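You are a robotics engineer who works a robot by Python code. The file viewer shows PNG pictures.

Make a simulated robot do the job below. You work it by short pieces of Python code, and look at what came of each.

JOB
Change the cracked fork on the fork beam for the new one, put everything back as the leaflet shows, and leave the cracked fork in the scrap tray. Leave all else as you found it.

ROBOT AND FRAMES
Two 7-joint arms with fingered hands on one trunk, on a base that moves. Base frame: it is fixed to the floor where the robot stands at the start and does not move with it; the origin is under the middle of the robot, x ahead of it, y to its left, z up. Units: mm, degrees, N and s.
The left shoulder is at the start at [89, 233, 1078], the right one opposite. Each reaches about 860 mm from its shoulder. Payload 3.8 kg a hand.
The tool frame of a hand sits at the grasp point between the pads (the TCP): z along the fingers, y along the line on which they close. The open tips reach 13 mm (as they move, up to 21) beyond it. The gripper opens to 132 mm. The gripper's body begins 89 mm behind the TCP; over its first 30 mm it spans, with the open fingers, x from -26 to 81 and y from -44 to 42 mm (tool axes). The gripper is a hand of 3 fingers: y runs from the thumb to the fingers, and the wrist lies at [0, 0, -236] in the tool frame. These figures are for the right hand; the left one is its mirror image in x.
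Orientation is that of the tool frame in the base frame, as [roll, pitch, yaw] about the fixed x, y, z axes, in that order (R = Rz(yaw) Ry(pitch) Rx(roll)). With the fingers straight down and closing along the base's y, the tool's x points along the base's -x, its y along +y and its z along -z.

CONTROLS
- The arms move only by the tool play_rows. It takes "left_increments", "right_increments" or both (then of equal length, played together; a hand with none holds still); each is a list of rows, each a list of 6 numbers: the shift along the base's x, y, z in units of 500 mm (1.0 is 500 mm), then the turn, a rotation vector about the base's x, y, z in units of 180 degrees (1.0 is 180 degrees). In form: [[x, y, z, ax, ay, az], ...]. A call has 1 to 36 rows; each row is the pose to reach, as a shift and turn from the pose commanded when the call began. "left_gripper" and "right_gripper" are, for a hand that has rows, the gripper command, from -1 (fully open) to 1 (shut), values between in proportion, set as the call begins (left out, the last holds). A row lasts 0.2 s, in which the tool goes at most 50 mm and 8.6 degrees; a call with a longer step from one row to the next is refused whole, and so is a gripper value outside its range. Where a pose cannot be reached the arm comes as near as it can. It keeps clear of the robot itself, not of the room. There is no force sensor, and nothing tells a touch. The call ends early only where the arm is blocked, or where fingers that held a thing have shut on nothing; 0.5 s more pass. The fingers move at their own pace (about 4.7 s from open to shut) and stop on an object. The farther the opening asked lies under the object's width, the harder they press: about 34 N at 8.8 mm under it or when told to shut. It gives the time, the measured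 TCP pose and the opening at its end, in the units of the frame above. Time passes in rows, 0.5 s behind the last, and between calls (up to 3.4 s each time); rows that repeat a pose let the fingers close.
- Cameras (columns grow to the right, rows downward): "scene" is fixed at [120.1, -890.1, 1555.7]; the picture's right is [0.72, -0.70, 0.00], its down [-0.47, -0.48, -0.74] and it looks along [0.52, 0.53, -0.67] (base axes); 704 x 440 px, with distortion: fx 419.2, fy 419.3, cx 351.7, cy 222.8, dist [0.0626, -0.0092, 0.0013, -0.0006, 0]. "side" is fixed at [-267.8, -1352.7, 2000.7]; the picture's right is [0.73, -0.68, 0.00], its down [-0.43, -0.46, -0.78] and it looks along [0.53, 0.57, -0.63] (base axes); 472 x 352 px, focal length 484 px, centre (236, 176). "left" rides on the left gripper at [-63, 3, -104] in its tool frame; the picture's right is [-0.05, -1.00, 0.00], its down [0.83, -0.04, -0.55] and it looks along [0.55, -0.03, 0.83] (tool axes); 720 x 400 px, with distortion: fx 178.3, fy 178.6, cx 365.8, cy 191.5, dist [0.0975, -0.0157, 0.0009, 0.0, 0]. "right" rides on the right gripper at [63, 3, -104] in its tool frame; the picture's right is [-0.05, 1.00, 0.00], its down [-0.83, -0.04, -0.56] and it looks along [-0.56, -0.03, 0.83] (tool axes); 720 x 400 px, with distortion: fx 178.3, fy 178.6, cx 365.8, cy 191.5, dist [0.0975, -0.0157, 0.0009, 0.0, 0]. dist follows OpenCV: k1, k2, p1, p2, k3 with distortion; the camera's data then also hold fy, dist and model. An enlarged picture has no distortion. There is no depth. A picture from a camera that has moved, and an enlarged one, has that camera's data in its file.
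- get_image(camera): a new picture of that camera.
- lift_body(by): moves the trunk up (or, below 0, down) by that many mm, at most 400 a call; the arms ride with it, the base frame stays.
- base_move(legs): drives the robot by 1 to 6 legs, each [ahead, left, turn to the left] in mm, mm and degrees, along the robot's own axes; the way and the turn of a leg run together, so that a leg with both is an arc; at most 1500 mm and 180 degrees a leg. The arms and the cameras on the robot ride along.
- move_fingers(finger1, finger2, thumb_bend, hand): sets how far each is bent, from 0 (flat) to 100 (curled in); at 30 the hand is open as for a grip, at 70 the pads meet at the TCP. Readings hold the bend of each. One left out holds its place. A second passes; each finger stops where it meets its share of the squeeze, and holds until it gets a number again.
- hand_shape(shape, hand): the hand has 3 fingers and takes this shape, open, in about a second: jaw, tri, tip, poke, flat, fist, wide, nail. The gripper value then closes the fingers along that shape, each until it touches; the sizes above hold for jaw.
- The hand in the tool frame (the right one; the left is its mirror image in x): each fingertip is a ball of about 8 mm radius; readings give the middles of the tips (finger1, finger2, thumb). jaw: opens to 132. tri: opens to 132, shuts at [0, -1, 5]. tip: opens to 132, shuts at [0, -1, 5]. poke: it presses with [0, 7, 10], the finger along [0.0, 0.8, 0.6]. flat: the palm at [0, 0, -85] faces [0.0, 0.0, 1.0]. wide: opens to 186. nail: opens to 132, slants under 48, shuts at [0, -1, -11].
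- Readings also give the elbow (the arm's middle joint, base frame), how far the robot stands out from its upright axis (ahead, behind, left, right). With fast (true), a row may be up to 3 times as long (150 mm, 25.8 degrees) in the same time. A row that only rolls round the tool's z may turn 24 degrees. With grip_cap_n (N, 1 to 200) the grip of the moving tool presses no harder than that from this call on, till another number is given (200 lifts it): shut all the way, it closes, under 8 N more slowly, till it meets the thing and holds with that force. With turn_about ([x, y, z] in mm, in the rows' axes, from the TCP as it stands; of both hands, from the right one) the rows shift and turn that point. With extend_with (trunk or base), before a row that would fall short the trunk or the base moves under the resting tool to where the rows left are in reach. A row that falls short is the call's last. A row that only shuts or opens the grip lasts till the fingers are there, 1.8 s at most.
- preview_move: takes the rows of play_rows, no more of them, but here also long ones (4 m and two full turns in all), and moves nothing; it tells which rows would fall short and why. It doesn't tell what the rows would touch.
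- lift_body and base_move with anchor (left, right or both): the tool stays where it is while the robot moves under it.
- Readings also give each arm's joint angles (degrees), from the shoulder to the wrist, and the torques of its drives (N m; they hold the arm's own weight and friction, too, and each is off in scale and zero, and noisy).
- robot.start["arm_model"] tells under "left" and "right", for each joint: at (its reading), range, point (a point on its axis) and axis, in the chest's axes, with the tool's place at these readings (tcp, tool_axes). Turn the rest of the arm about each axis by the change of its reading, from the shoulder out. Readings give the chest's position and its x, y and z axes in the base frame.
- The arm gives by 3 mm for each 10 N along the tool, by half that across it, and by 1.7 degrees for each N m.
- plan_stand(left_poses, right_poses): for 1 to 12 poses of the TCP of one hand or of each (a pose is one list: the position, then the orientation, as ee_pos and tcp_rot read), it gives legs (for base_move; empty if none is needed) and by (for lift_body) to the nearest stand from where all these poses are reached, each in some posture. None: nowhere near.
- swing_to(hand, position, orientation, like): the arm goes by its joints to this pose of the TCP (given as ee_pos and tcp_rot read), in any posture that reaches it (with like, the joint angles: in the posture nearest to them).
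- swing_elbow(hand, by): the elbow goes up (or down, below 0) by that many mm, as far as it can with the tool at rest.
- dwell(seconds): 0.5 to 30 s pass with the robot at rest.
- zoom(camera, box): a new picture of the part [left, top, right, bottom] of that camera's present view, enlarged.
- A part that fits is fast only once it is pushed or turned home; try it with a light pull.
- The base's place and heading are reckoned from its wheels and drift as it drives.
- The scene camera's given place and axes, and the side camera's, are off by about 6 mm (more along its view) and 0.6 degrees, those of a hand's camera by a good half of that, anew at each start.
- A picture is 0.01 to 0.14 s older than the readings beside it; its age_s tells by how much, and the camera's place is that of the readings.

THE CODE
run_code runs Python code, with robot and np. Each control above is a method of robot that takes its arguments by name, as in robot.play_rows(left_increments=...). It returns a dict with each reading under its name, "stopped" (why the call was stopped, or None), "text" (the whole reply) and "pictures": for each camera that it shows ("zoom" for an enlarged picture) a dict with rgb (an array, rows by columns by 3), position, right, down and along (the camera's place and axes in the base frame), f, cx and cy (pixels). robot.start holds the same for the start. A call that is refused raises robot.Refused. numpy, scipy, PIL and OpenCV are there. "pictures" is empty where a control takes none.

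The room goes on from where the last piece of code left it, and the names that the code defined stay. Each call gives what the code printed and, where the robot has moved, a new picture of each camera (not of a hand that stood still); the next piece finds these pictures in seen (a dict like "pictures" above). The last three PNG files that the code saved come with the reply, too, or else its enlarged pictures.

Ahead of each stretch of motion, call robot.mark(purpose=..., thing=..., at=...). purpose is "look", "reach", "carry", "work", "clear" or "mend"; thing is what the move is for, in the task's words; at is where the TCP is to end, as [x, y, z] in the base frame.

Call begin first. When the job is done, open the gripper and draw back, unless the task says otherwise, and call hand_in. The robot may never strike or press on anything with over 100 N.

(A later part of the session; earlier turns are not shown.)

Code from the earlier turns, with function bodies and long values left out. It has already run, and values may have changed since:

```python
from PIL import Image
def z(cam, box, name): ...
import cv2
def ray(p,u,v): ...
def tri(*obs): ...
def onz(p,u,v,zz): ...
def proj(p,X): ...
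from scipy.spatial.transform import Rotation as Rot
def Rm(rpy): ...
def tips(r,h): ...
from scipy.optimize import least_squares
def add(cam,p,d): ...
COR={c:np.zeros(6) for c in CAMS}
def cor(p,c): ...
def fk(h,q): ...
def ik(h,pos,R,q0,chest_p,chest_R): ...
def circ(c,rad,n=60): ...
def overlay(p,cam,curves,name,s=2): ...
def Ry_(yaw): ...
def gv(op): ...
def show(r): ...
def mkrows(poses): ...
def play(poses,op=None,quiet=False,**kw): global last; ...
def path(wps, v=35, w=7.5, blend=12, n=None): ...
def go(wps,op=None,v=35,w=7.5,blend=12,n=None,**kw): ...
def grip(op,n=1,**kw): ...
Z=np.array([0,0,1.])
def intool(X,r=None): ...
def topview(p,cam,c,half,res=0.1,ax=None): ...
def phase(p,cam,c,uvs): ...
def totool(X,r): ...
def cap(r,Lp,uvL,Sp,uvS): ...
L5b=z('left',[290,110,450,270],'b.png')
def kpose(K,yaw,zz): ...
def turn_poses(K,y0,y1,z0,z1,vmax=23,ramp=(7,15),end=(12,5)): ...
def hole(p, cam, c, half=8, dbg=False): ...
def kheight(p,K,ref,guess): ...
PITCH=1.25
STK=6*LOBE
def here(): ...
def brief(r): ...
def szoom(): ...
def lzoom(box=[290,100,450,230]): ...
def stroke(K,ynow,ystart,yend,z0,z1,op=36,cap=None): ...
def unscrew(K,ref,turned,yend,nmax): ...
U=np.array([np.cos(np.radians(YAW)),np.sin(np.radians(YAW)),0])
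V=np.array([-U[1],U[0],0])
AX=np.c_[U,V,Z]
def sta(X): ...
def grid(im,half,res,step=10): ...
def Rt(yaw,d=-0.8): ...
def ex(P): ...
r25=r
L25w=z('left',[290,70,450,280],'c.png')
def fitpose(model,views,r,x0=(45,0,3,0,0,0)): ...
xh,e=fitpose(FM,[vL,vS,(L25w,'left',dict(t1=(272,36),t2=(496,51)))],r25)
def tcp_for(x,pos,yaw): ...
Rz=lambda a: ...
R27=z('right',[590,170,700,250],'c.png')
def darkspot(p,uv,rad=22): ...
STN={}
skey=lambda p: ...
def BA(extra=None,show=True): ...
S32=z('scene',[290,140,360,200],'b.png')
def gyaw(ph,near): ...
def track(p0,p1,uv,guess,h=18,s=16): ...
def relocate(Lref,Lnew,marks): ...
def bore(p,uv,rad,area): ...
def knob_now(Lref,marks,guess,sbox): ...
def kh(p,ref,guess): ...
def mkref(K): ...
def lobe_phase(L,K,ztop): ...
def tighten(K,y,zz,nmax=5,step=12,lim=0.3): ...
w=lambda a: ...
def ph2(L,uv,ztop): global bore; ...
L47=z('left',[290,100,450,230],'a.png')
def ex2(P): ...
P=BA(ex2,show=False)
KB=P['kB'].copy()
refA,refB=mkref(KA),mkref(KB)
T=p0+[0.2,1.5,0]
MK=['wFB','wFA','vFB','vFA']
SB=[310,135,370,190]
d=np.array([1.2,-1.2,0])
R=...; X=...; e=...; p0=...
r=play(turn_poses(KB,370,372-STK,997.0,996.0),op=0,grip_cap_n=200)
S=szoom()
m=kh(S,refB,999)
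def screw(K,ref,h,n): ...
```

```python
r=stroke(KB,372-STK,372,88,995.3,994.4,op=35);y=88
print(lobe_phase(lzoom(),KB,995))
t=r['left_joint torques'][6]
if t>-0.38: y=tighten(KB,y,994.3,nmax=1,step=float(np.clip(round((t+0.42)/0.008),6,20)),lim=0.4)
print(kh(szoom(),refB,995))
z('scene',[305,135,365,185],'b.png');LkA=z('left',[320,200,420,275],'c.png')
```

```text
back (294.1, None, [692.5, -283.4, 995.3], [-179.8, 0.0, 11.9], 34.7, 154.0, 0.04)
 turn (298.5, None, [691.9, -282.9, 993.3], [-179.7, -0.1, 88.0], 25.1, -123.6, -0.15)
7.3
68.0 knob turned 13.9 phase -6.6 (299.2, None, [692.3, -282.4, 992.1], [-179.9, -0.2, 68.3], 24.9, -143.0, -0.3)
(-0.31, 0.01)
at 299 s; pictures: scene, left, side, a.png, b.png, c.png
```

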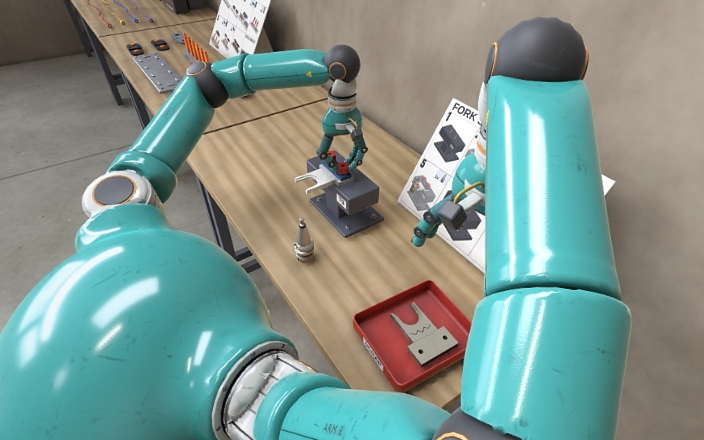

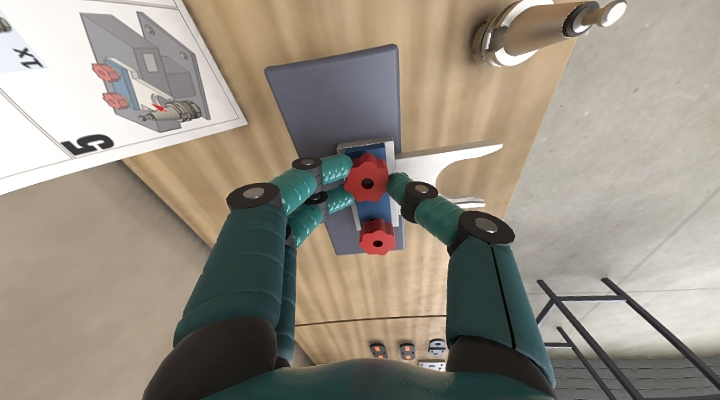

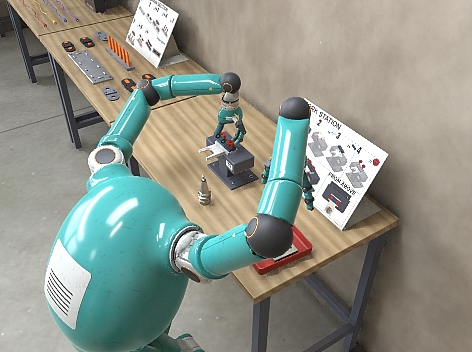

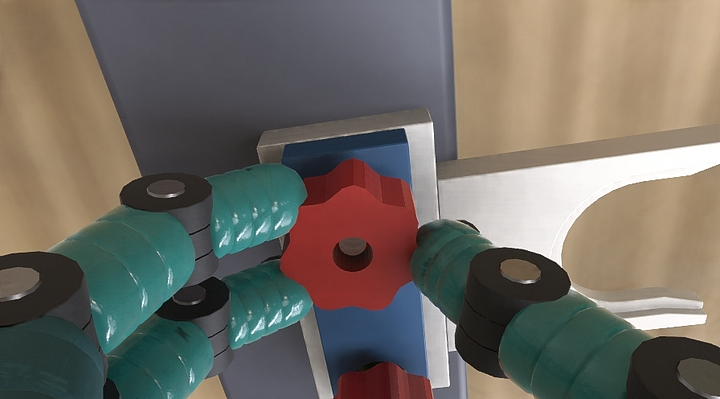

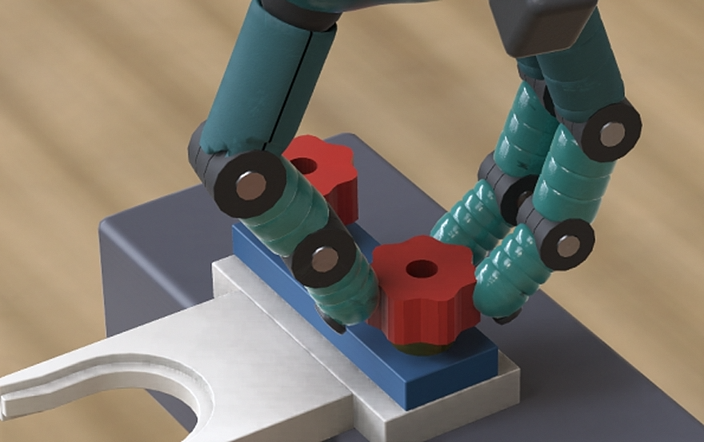

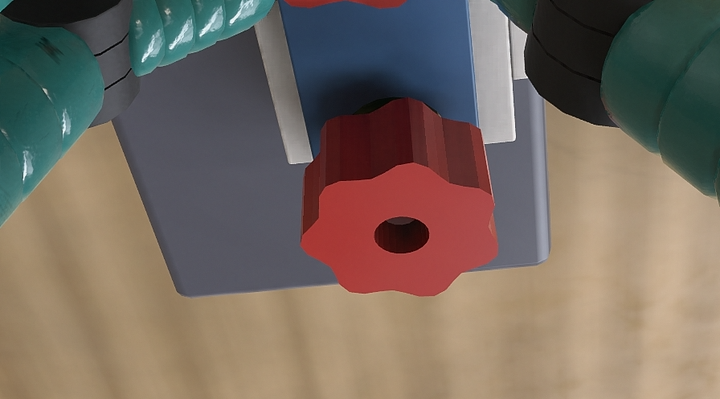

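```python
print('A phase',ph2(LkA,(401.5,235),994.5))
y=tighten(KB,y,994.3,nmax=1,step=11,lim=0.4)
Sh=z('scene',[275,205,335,270],'c.png');Lh=lzoom([460,0,640,80]);Image.fromarray(L5b['rgb']).save('b.png')
```

```text
A phase -10.0
57.0 knob turned 6.6 phase -13.2 (299.8, None, [692.5, -282.3, 992.1], [-179.7, 0.1, 57.6], 24.9, -153.6, -0.38)
at 300 s; pictures: scene, left, side, a.png, c.png, b.png
```

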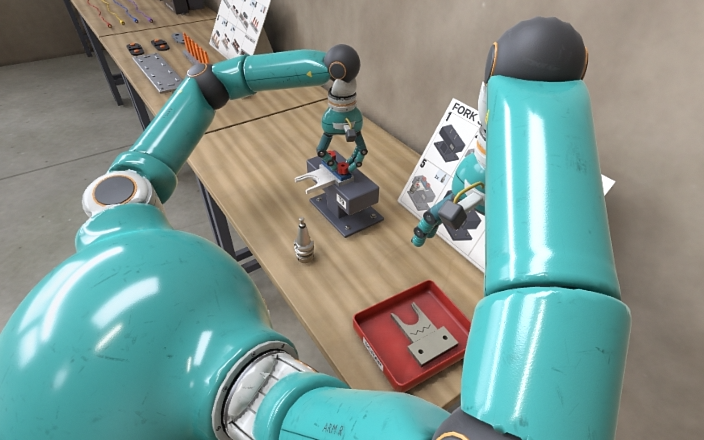

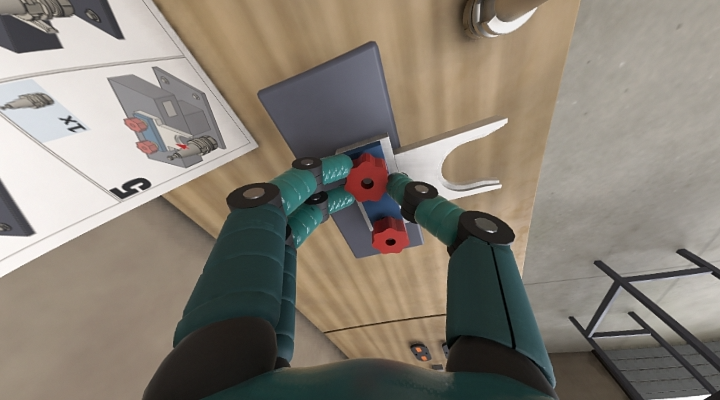

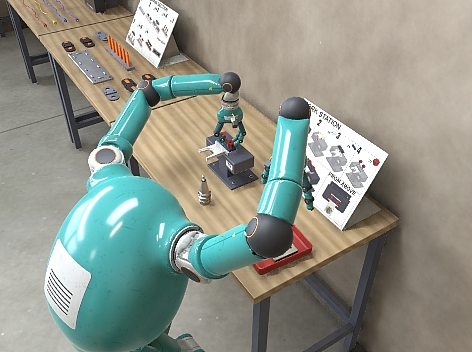

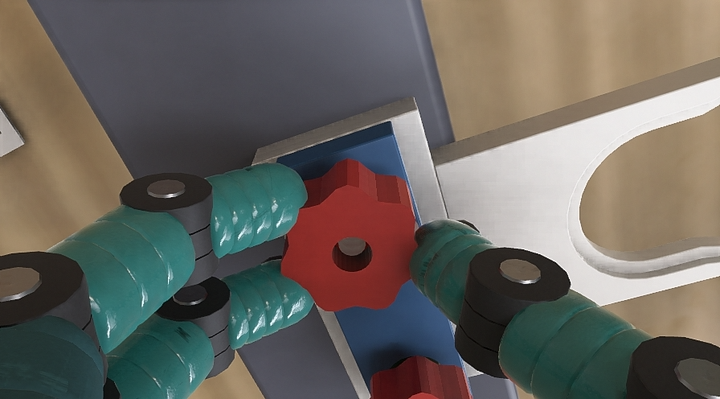

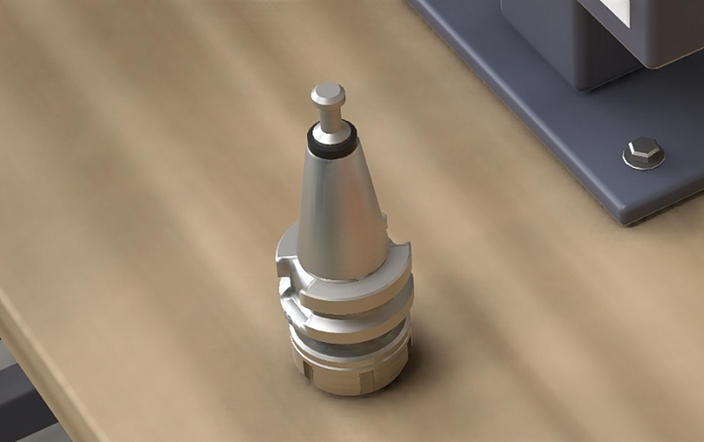

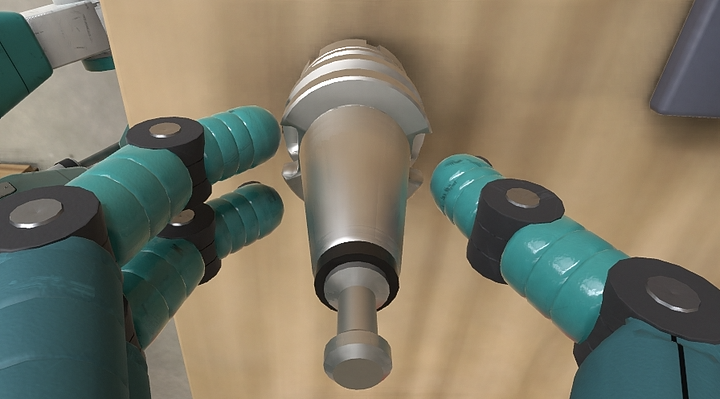

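```python
PH,e=tri((cor(L5b,'left'),357,371),(cor(Sh,'scene'),328,90.5));print(PH,e,P['ps'])
p0,R=here()
robot.mark(purpose='clear',thing='right red knob',at=list(p0+Z*30))
play([here()],op=50,quiet=True)
HG2=PH-Ry_(80.1)@np.array([0,0.8,0]);HG2[2]=PH[2]-56.5
robot.mark(purpose='reach',thing='tool holder on the bench',at=list(HG2))
pp=path([(p0+Z*36,57),([590,-312,1032],75),(HG2+Z*115,80.1),(HG2+Z*5,80.1)],v=32,w=8,blend=7)+[(HG2,Ry_(80.1))]
print(HG2,len(pp),robot.preview_move(left_increments=mkrows(pp))['text'])
r=play(pp);r50=r
L50=z('left',[290,110,450,270],'a.png');S50=z('scene',[255,190,335,270],'b.png');S50f=z('scene',[290,142,360,205],'c.png')
```

```text
[ 535.2 -317.3  944.5] [0.3, 0.3] [ 622.59914788 -241.72757773 1039.31330431]
[ 534.41191254 -317.16245672  888.        ] 13 every row is in reach
left fingertips at the last pose, as now bent (base frame): [[564.0, -334.0, 883.0], [568.0, -311.0, 883.0], [501.0, -311.0, 884.0]]
t 303.9 stop None pos [535.0, -316.3, 889.2] rot [-179.8, 0.2, 79.9] open 50.7 cmd [ 534.4 -317.2  888. ]
  tips [[-12.1, 33.0, 4.6], [12.3, 34.1, 5.4], [-0.4, -34.1, 4.3]] q [119.8, 68.3, -76.3, 130.7, -77.4, 85.4, -100.9] tau [11.76, 2.84, 5.94, -1.31, 0.08, -0.13, -0.04] chest [201.0, -438.4, 1062.9]
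at 304 s; pictures: scene, left, side, a.png, b.png, c.png
```

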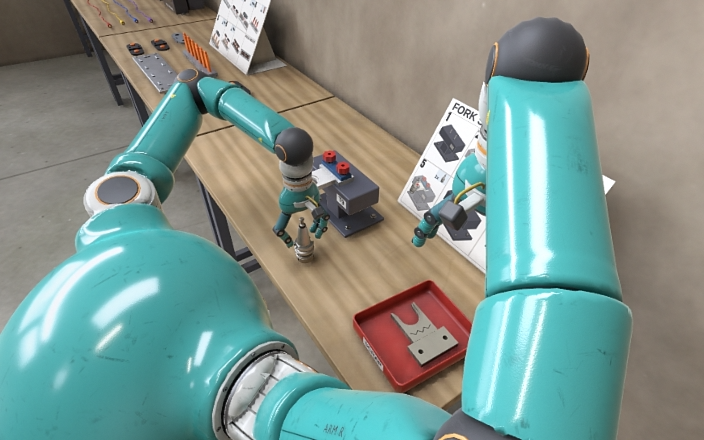

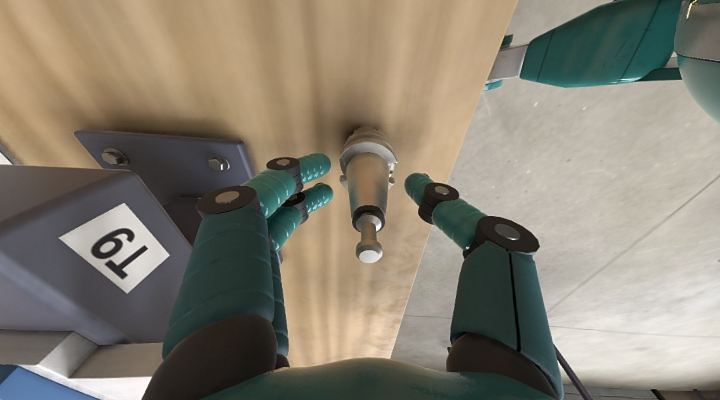

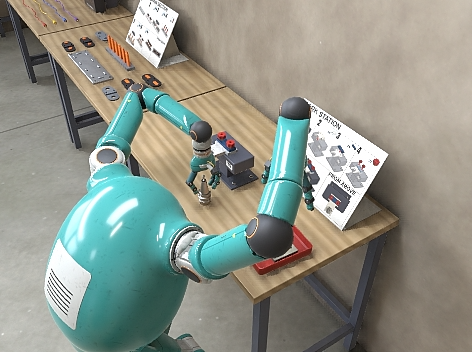

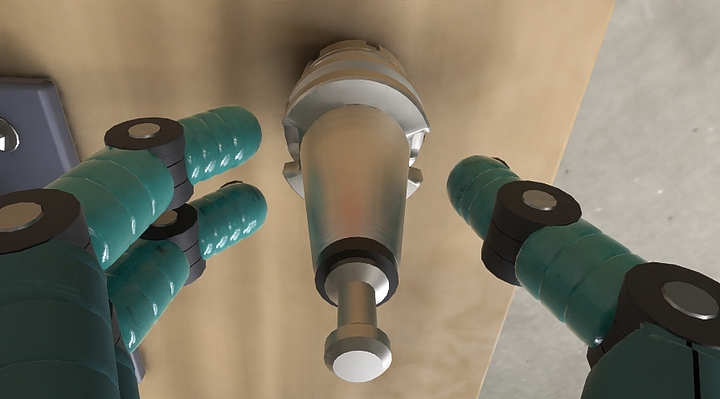

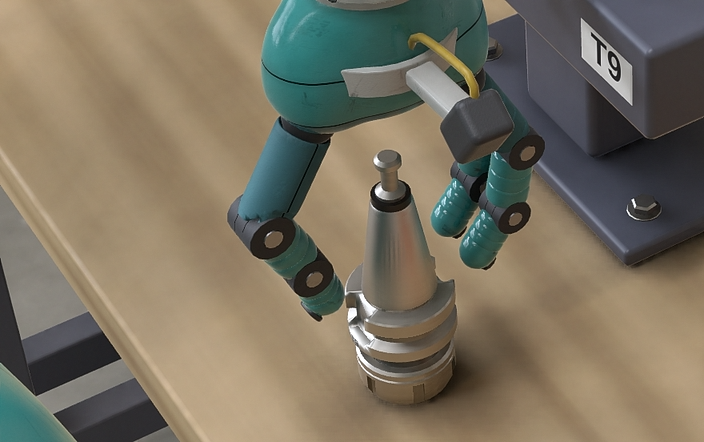

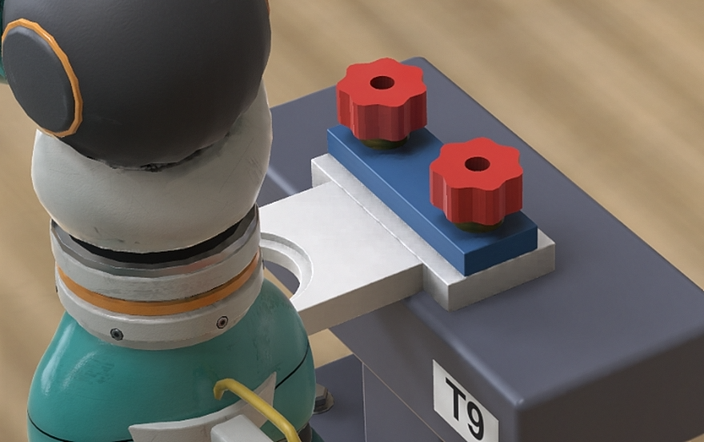

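```python
r=play([here()]*6,op=0,grip_cap_n=200);r51=r
L51=z('left',[290,110,450,270],'c.png')
HS=P['ps']-Ry_(80.1)@np.array([0,0.8,0]);HS[2]=984.8
robot.mark(purpose='carry',thing='tool holder into the new fork',at=list(HS))
if 15<r['left_opening']<28:
    T=HS-U*52
    pp=path([(HG2+Z*45,80.1),(T-U*22-Z*8-V*15,80.1),(T-U*2,80.1)],v=24,blend=8)+[(T,Ry_(80.1))]
    r=play(pp);r52=r
L52=z('left',[290,110,450,270],'a.png');S52=z('scene',[255,140,335,215],'b.png');L52w=z('left',[170,70,420,280],'c.png')
```

```text
t 307.1 stop None pos [535.2, -316.0, 889.5] rot [-179.9, 0.2, 79.9] open 21.3 cmd [ 534.4 -317.2  888. ]
  tips [[-12.4, 17.1, 4.7], [12.2, 14.3, 5.5], [0.4, -19.6, 2.7]] q [119.8, 68.4, -76.3, 130.8, -77.5, 85.3, -100.9] tau [11.71, 2.43, 6.16, -1.49, 0.31, -0.32, 0.02] chest [201.1, -438.3, 1062.9]
t 309.2 stop None pos [571.6, -232.2, 985.0] rot [-179.9, 0.2, 80.0] open 19.9 cmd [ 570.6 -232.5  984.8]
  tips [[-12.4, 17.1, 4.7], [12.2, 14.3, 5.5], [-1.0, -18.2, 2.4]] q [124.5, 82.7, -69.7, 121.0, -66.0, 97.0, -120.9] tau [11.65, 1.54, 7.22, -3.36, 0.03, -0.02, 0.04] chest [200.1, -437.7, 1064.4]
at 309 s; pictures: scene, left, side, a.png, b.png, c.png
```

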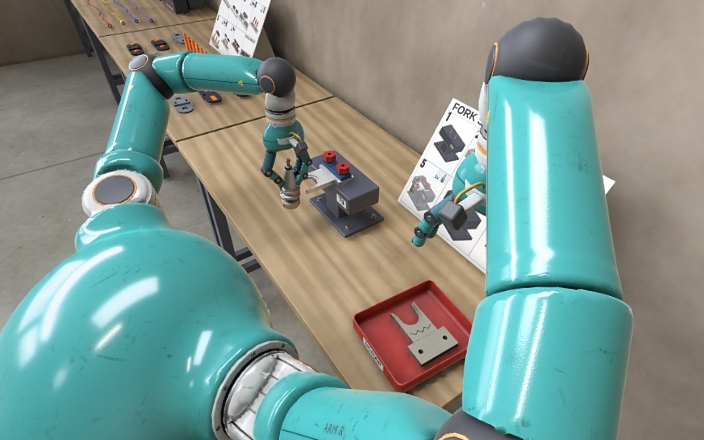

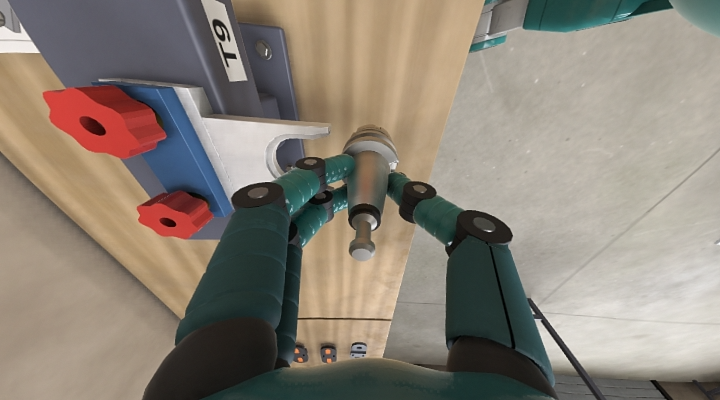

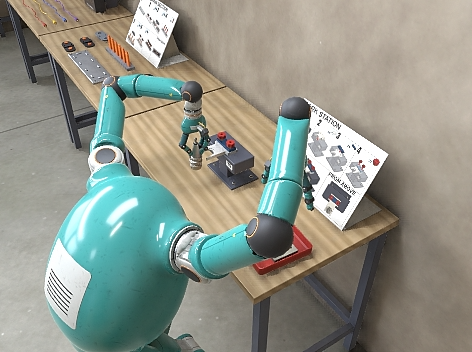

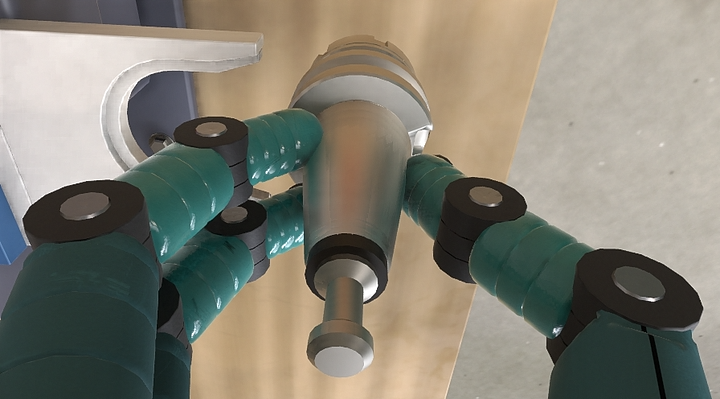

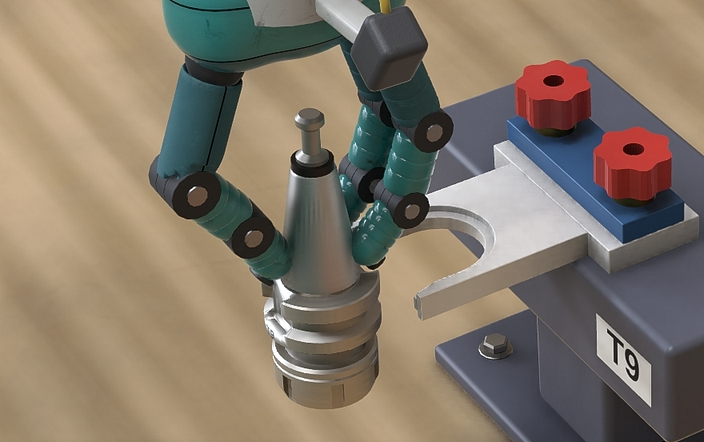

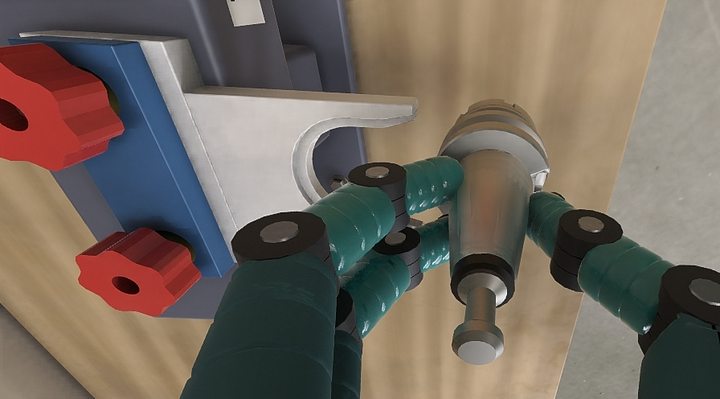

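```python
add('left',L52w,dict(kA2=(125,285),wFB=(162,41),vFB=(122,43),h1=(477,352)))
add('scene',S52,dict(kA2=(553.5,81),wFB=(610,247),vFB=(624,222),h1=(310,115)))
add('left',L52,dict(h1=(339,361),tipB=(258,41)));add('scene',S52,dict(tipB=(421,299)))
def ex3(P): return ex2(P)+[(P['tipB'][2]-P['ofFA'][2]+0.1)/0.3]+list((P['kA2']-P['kA']+Z*0.32)/0.15)
P=BA(ex3,show=False);print(STN[skey(L52)].round(2),[(n,sta(P[n])) for n in('h1','ps','tipB')])
qL=cor(L52,COR['left']+STN[skey(L52)]);qS=cor(S52,'scene')
def ring(top,ax,d,rad,n=360):
    a=np.linspace(0,2*np.pi,n);e1=np.cross(ax,[0,1,0]);e1/=np.linalg.norm(e1);e2=np.cross(ax,e1)
    return top-ax*d+rad*(np.outer(np.cos(a),e1)+np.outer(np.sin(a),e2))
def feats(q,qs,top,ax):
    a=np.array([proj(q,x) for x in ring(top,ax,71.6,15.9)]);b=np.array([proj(qs,x) for x in ring(top,ax,118,21)])
    return np.r_[proj(q,top-ax*71.6)[0],a[:,1].min(),(b[:,0].min()+b[:,0].max())/2,b[:,1].max()]
f0=feats(cor(L50,'left'),cor(S50,'scene'),tri((cor(L50,'left'),358,366),(cor(S50,'scene'),387,157))[0],Z);o0=np.array([356.5,104,407.5,404]);print(f0)
o1=np.array([361.5,100,327,408])
def axis(t): a=Z+np.radians(t[0])*U+np.radians(t[1])*V;return a/np.linalg.norm(a)
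s=least_squares(lambda t:feats(qL,qS,P['h1'],axis(t))-f0+o0-o1,[0,0]);print(s.x,s.fun)
ax=axis(s.x);G=P['h1']-ax*83.0;G0=P['ps']-Z*83.0;print('groove',sta(G),sta(G0))
cs=[ring(P['h1'],ax,d,rr,60) for d,rr in[(0,4),(71.6,15.9),(73.6,23),(118,21)]]
overlay(S52,'scene',cs,'a.png');overlay(L52,COR['left']+STN[skey(L52)],cs,'b.png')
```

```text
[-0.56 -0.11 -0.08  0.14 -0.02 -0.18] [('h1', array([-125. ,    1.2, 1039.7])), ('ps', array([ -76.4,   -0.1, 1039.3])), ('tipB', array([-100.1,  -29.9,  961.8]))]
[355.4792393  105.65054458 406.59505238 395.82224127]
[3.51102514 1.92161837] [-0.45882596 -0.33495725 -0.45970507 -0.03392107]
groove [-130.1   -1.6  956.9] [-76.4  -0.1 956.3]
at 309 s; pictures: a.png, b.png
```

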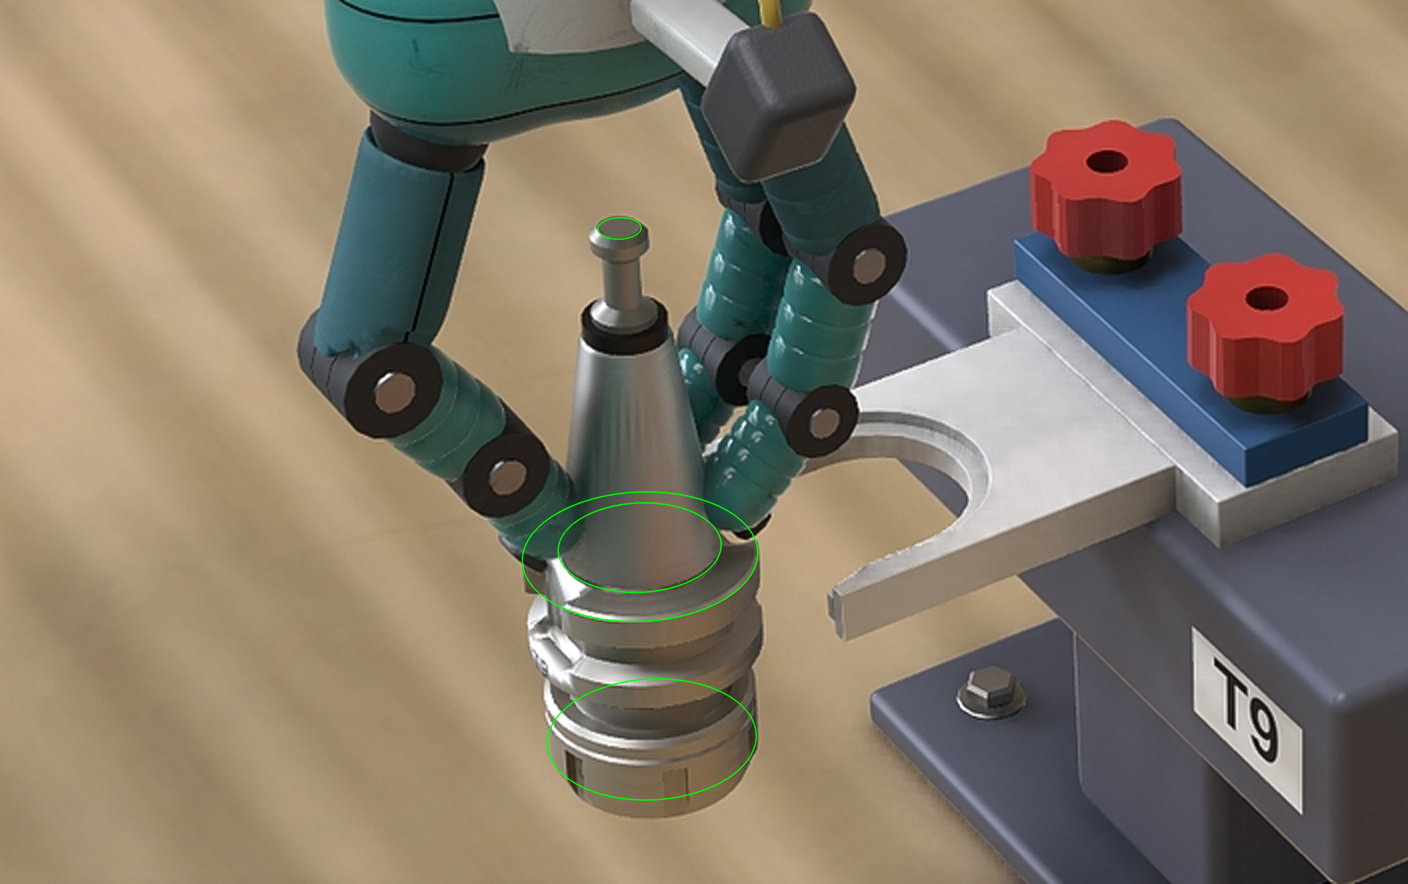

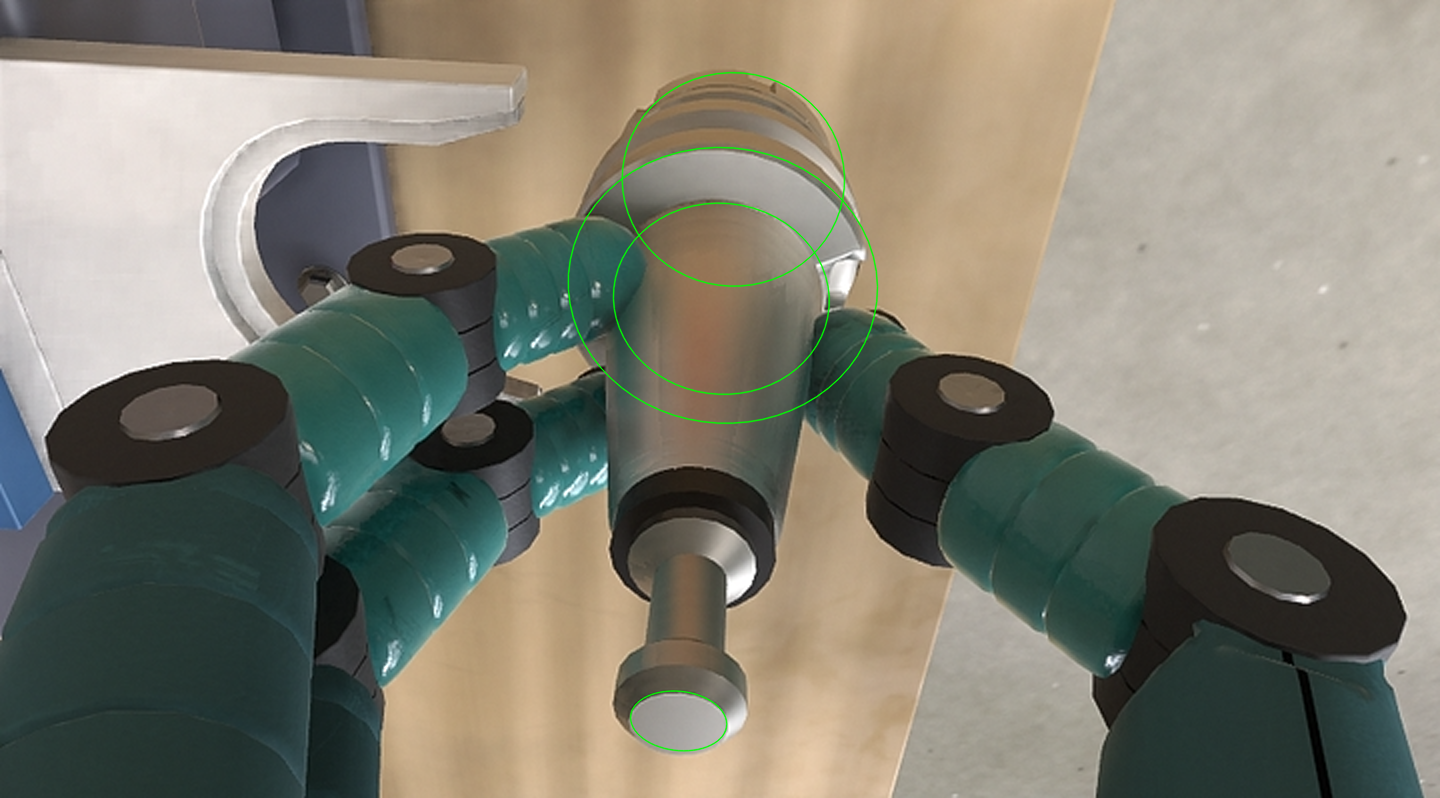

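```python
p0,R0_=here()
dR=Rot.align_vectors([axis([-0.3,0])],[ax])[0].as_matrix()
Gt=G0-U*30
T=Gt+dR@(p0-G);R=dR@R0_
r=go([(T-U*12,R),(T,R)],v=9,w=2.5,blend=0);r53=r
L53=z('left',[290,110,450,270],'a.png');S53=z('scene',[265,138,345,213],'b.png');L53w=z('left',[170,70,420,280],'c.png')
```

```text
t 310.4 stop None pos [592.3, -236.2, 985.6] rot [176.3, -1.5, 79.9] open 19.9 cmd [ 592.2 -235.7  984.3]
  tips [[-12.4, 17.1, 4.7], [12.2, 14.3, 5.5], [-1.0, -18.2, 2.4]] q [124.5, 80.8, -69.7, 120.1, -70.6, 96.6, -120.6] tau [12.11, 1.91, 7.23, -2.98, -0.09, -0.14, 0.08] chest [200.1, -437.7, 1064.4]
at 310 s; pictures: scene, left, side, a.png, b.png, c.png
```

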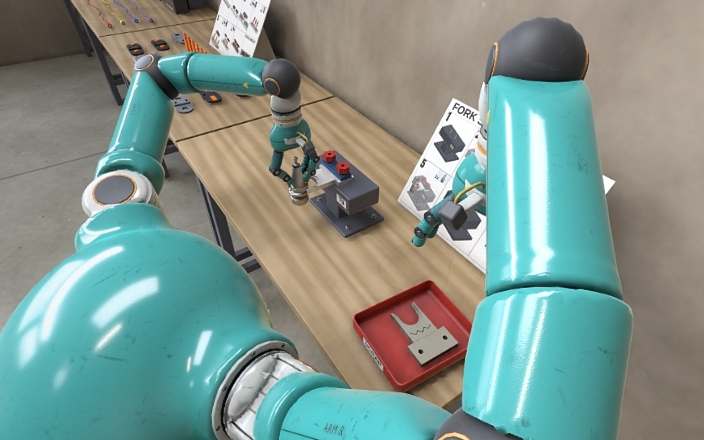

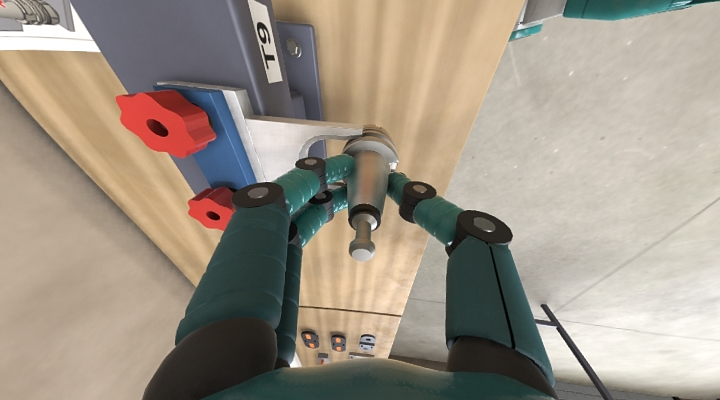

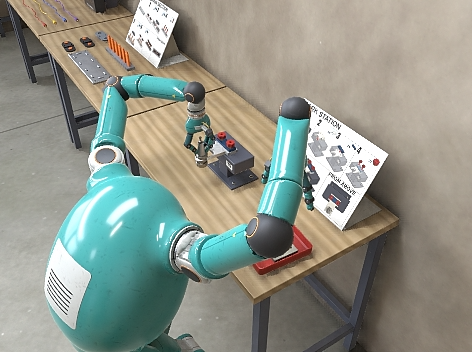

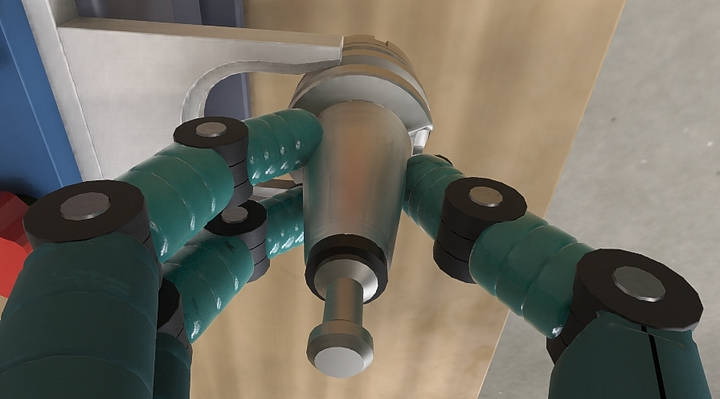

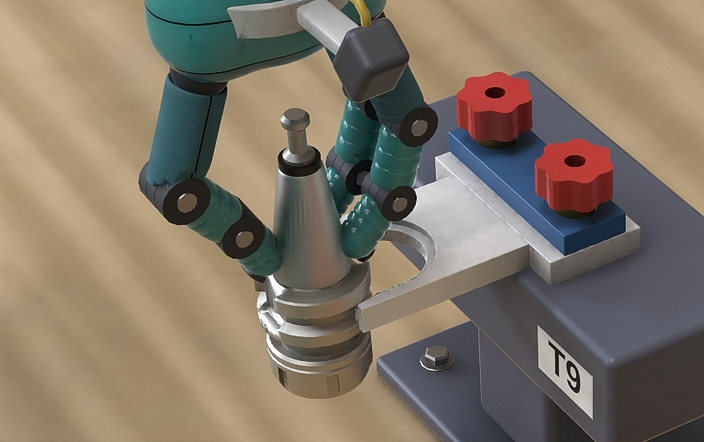

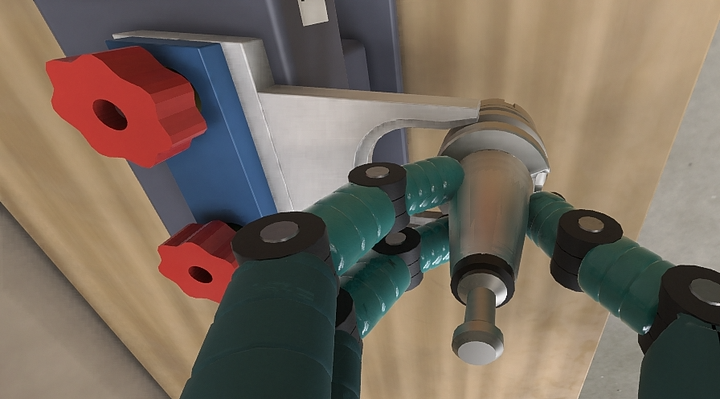

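```python
add('left',L53w,dict(kA2=(201,275),wFB=(239,43),vFB=(198,48),kB2=(110,115)))
add('scene',S53,dict(kB2=(575,161.5),h2=(294.5,115)))
add('left',L53,dict(h2=(339,362),tipB=(339,46)))
def ex4(P): return ex3(P)+list((P['kB2']-P['kB']+Z*0.33)/0.15)
P=BA(ex4,show=False);print(STN[skey(L53)].round(2),[(n,sta(P[n])) for n in('h2','ps','tipB')])
q2_=cor(L53,COR['left']+STN[skey(L53)]);Bm=lambda q:np.c_[q['right'],q['down'],q['along']]
ax2=Bm(q2_)@Bm(qL).T@ax;G=P['h2']-83*ax2;G0=P['ps']-83*Z;print(np.degrees(ax2@AX)[:2],sta(G),sta(G0))
```

```text
[ 0.1  -1.15  1.13  0.02  0.05  0.05] [('h2', array([-108.4,   -2.2, 1040.8])), ('ps', array([ -76.4,    0.1, 1039.3])), ('tipB', array([-100.4,  -29.9,  961.8]))]
[0.00480309 0.01219512] [-108.4   -2.2  957.8] [-76.4   0.1 956.3]
at 310 s; pictures: none, as the robot has not moved
```

```python
p0,R=here();T0=p0+V*1.9-Z*1.3
robot.mark(purpose='work',thing='push the tool holder home in the new fork',at=list(T0+U*34))
r=play([(T0+U*d,R) for d in (1,4,9,15,21,26,30,32.5,34)]);r54=r
L54=z('left',[290,110,450,270],'a.png');S54=z('scene',[290,142,360,205],'b.png');L54w=z('left',[170,70,420,280],'c.png')
print(proj(cor(S54,'scene'),P['ps']),proj(cor(L54,'left'),P['ps']))
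```

```text
t 312.5 stop None pos [614.6, -237.6, 986.1] rot [177.8, -2.1, 79.7] open 22.9 cmd [ 626.  -239.8  983. ]
  tips [[-12.1, 9.0, 3.9], [11.8, 4.8, 2.2], [0.4, -26.4, 4.3]] q [125.2, 77.3, -72.1, 113.3, -71.5, 98.0, -124.2] tau [12.43, 0.4, 7.59, -7.89, -5.0, -4.9, 0.1] chest [195.9, -437.8, 1064.9]
[227.59000929  78.36380394] [289.91529052 333.67633104]
at 312 s; pictures: scene, right, left, side, a.png, b.png, c.png
```

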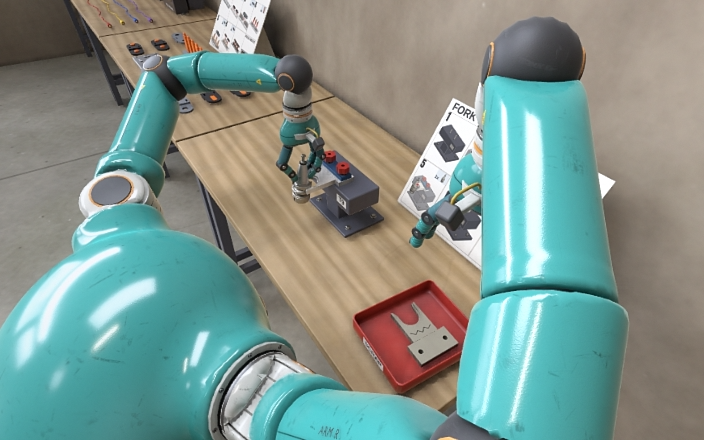

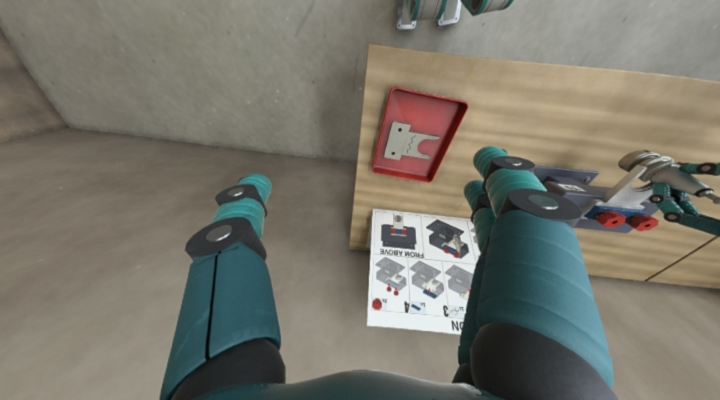

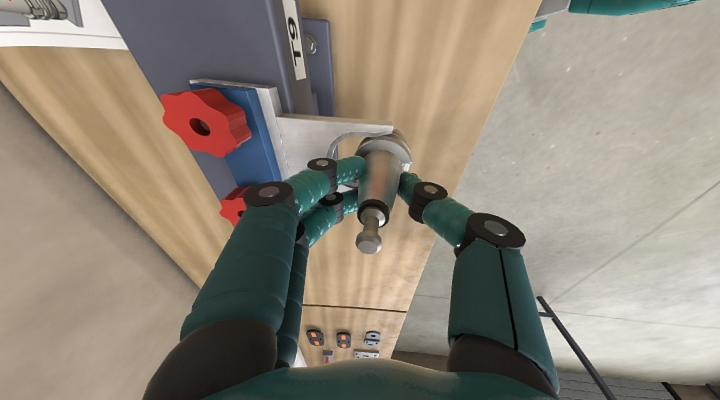

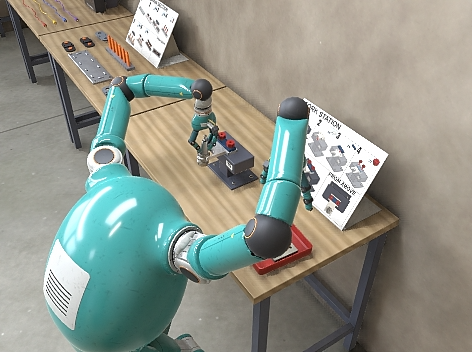

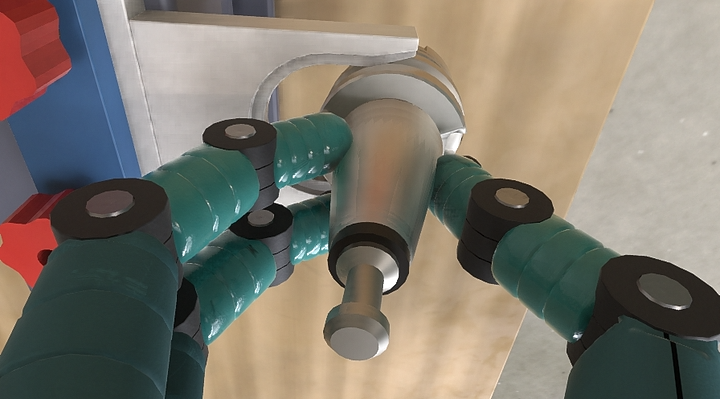

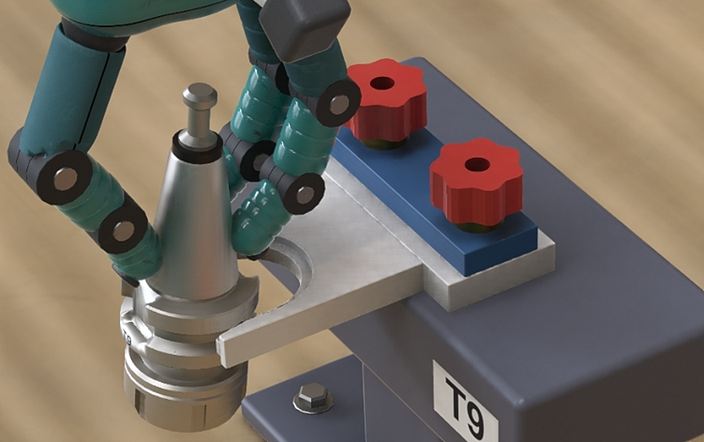

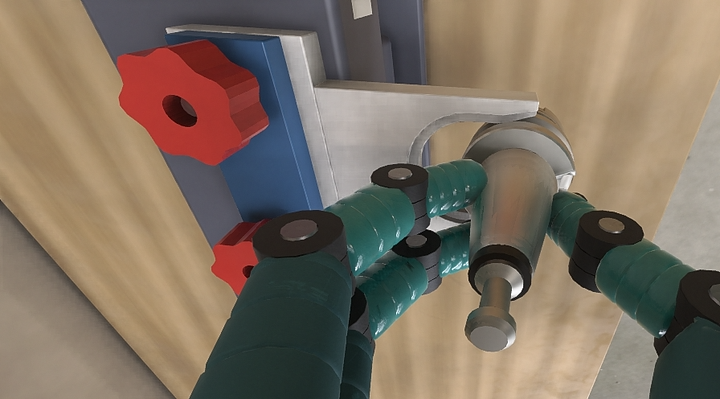

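```python
Sa=z('scene',[288,175,328,205],'a.png');Ra=z('right',[612,145,672,190],'b.png');La=z('left',[345,115,420,175],'c.png')
X,e=tri((cor(L54,'left'),354,343),(cor(S54,'scene'),199,91));print(sta(X),e)
```

```text
[ -87.2    0.4 1039.1] [0.8, 0.8]
at 312 s; pictures: a.png, b.png, c.png
```

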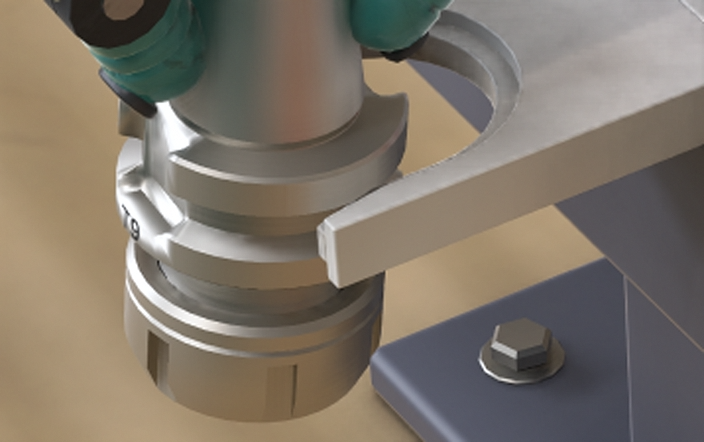

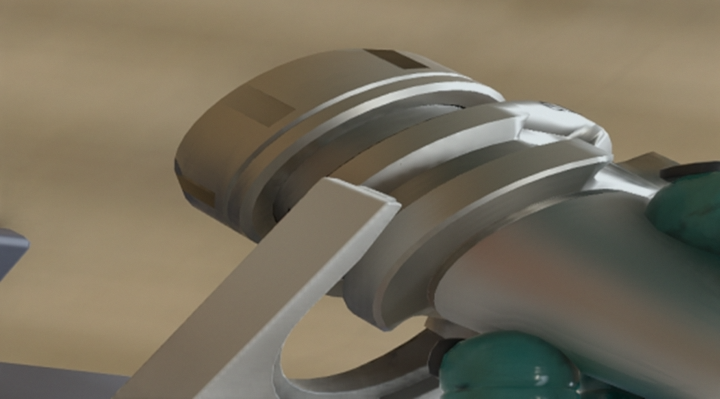

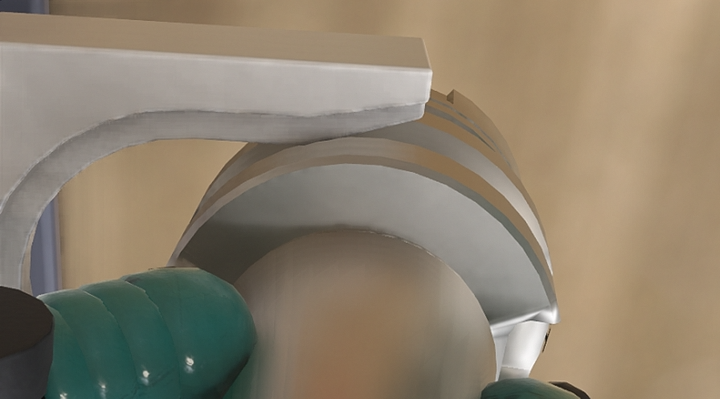

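```python
def sideview(p,cam,c,e1,half,res):
    return grid(topview(p,cam,c,half,res,np.c_[e1,Z,np.cross(e1,Z)]),half,res,5)
q=cor(Sh,'scene');PH2=tri((cor(L50,'left'),358,366),(cor(L5b,'left'),357,371),(q,328,90.5))[0];PH2=onz(q,328,90.5,PH2[2]);print(PH2)
n=(q['position']-PH2)*[1,1,0];n/=np.linalg.norm(n)
im=cv2.resize(Sh['rgb'][220:410,250:450],None,fx=5,fy=5,interpolation=cv2.INTER_CUBIC)
for d in range(70,101,2):
    u,v=(proj(q,PH2-Z*d+n*23)-[250,220])*5;cv2.line(im,(int(u)-8,int(v)),(int(u)+8,int(v)),(0,255,0),1);cv2.putText(im,str(d),(int(u)+12,int(v)+4),0,0.45,(255,255,0),1)
Image.fromarray(im).save('a.png')
Image.fromarray(np.hstack([grid(topview(L25w,'left',totool(xh[:3]+Rot.from_rotvec(np.radians(xh[3:])).apply([-76.4,0,dz]),r25),35,0.1,Rm(r25['left_tcp_rot'])@Rot.from_rotvec(np.radians(xh[3:])).as_matrix()@np.diag([1,-1,-1])),35,0.1,5) for dz in(0,4)])).save('b.png')
Image.fromarray(np.hstack([cv2.resize(S32['rgb'][250:340,110:230],None,fx=6,fy=6,interpolation=cv2.INTER_CUBIC),cv2.resize(R27['rgb'][30:120,595:715],None,fx=6,fy=6,interpolation=cv2.INTER_CUBIC)])).save('c.png')
print(proj(cor(Sa,'scene'),P['tipB']),proj(cor(S54,'scene'),P['tipB']))
```

```text
[ 534.54748492 -317.00593371  944.4       ]
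[336.46676937 231.21722802] [224.97295474 341.3011377 ]
at 312 s; pictures: a.png, b.png, c.png
```

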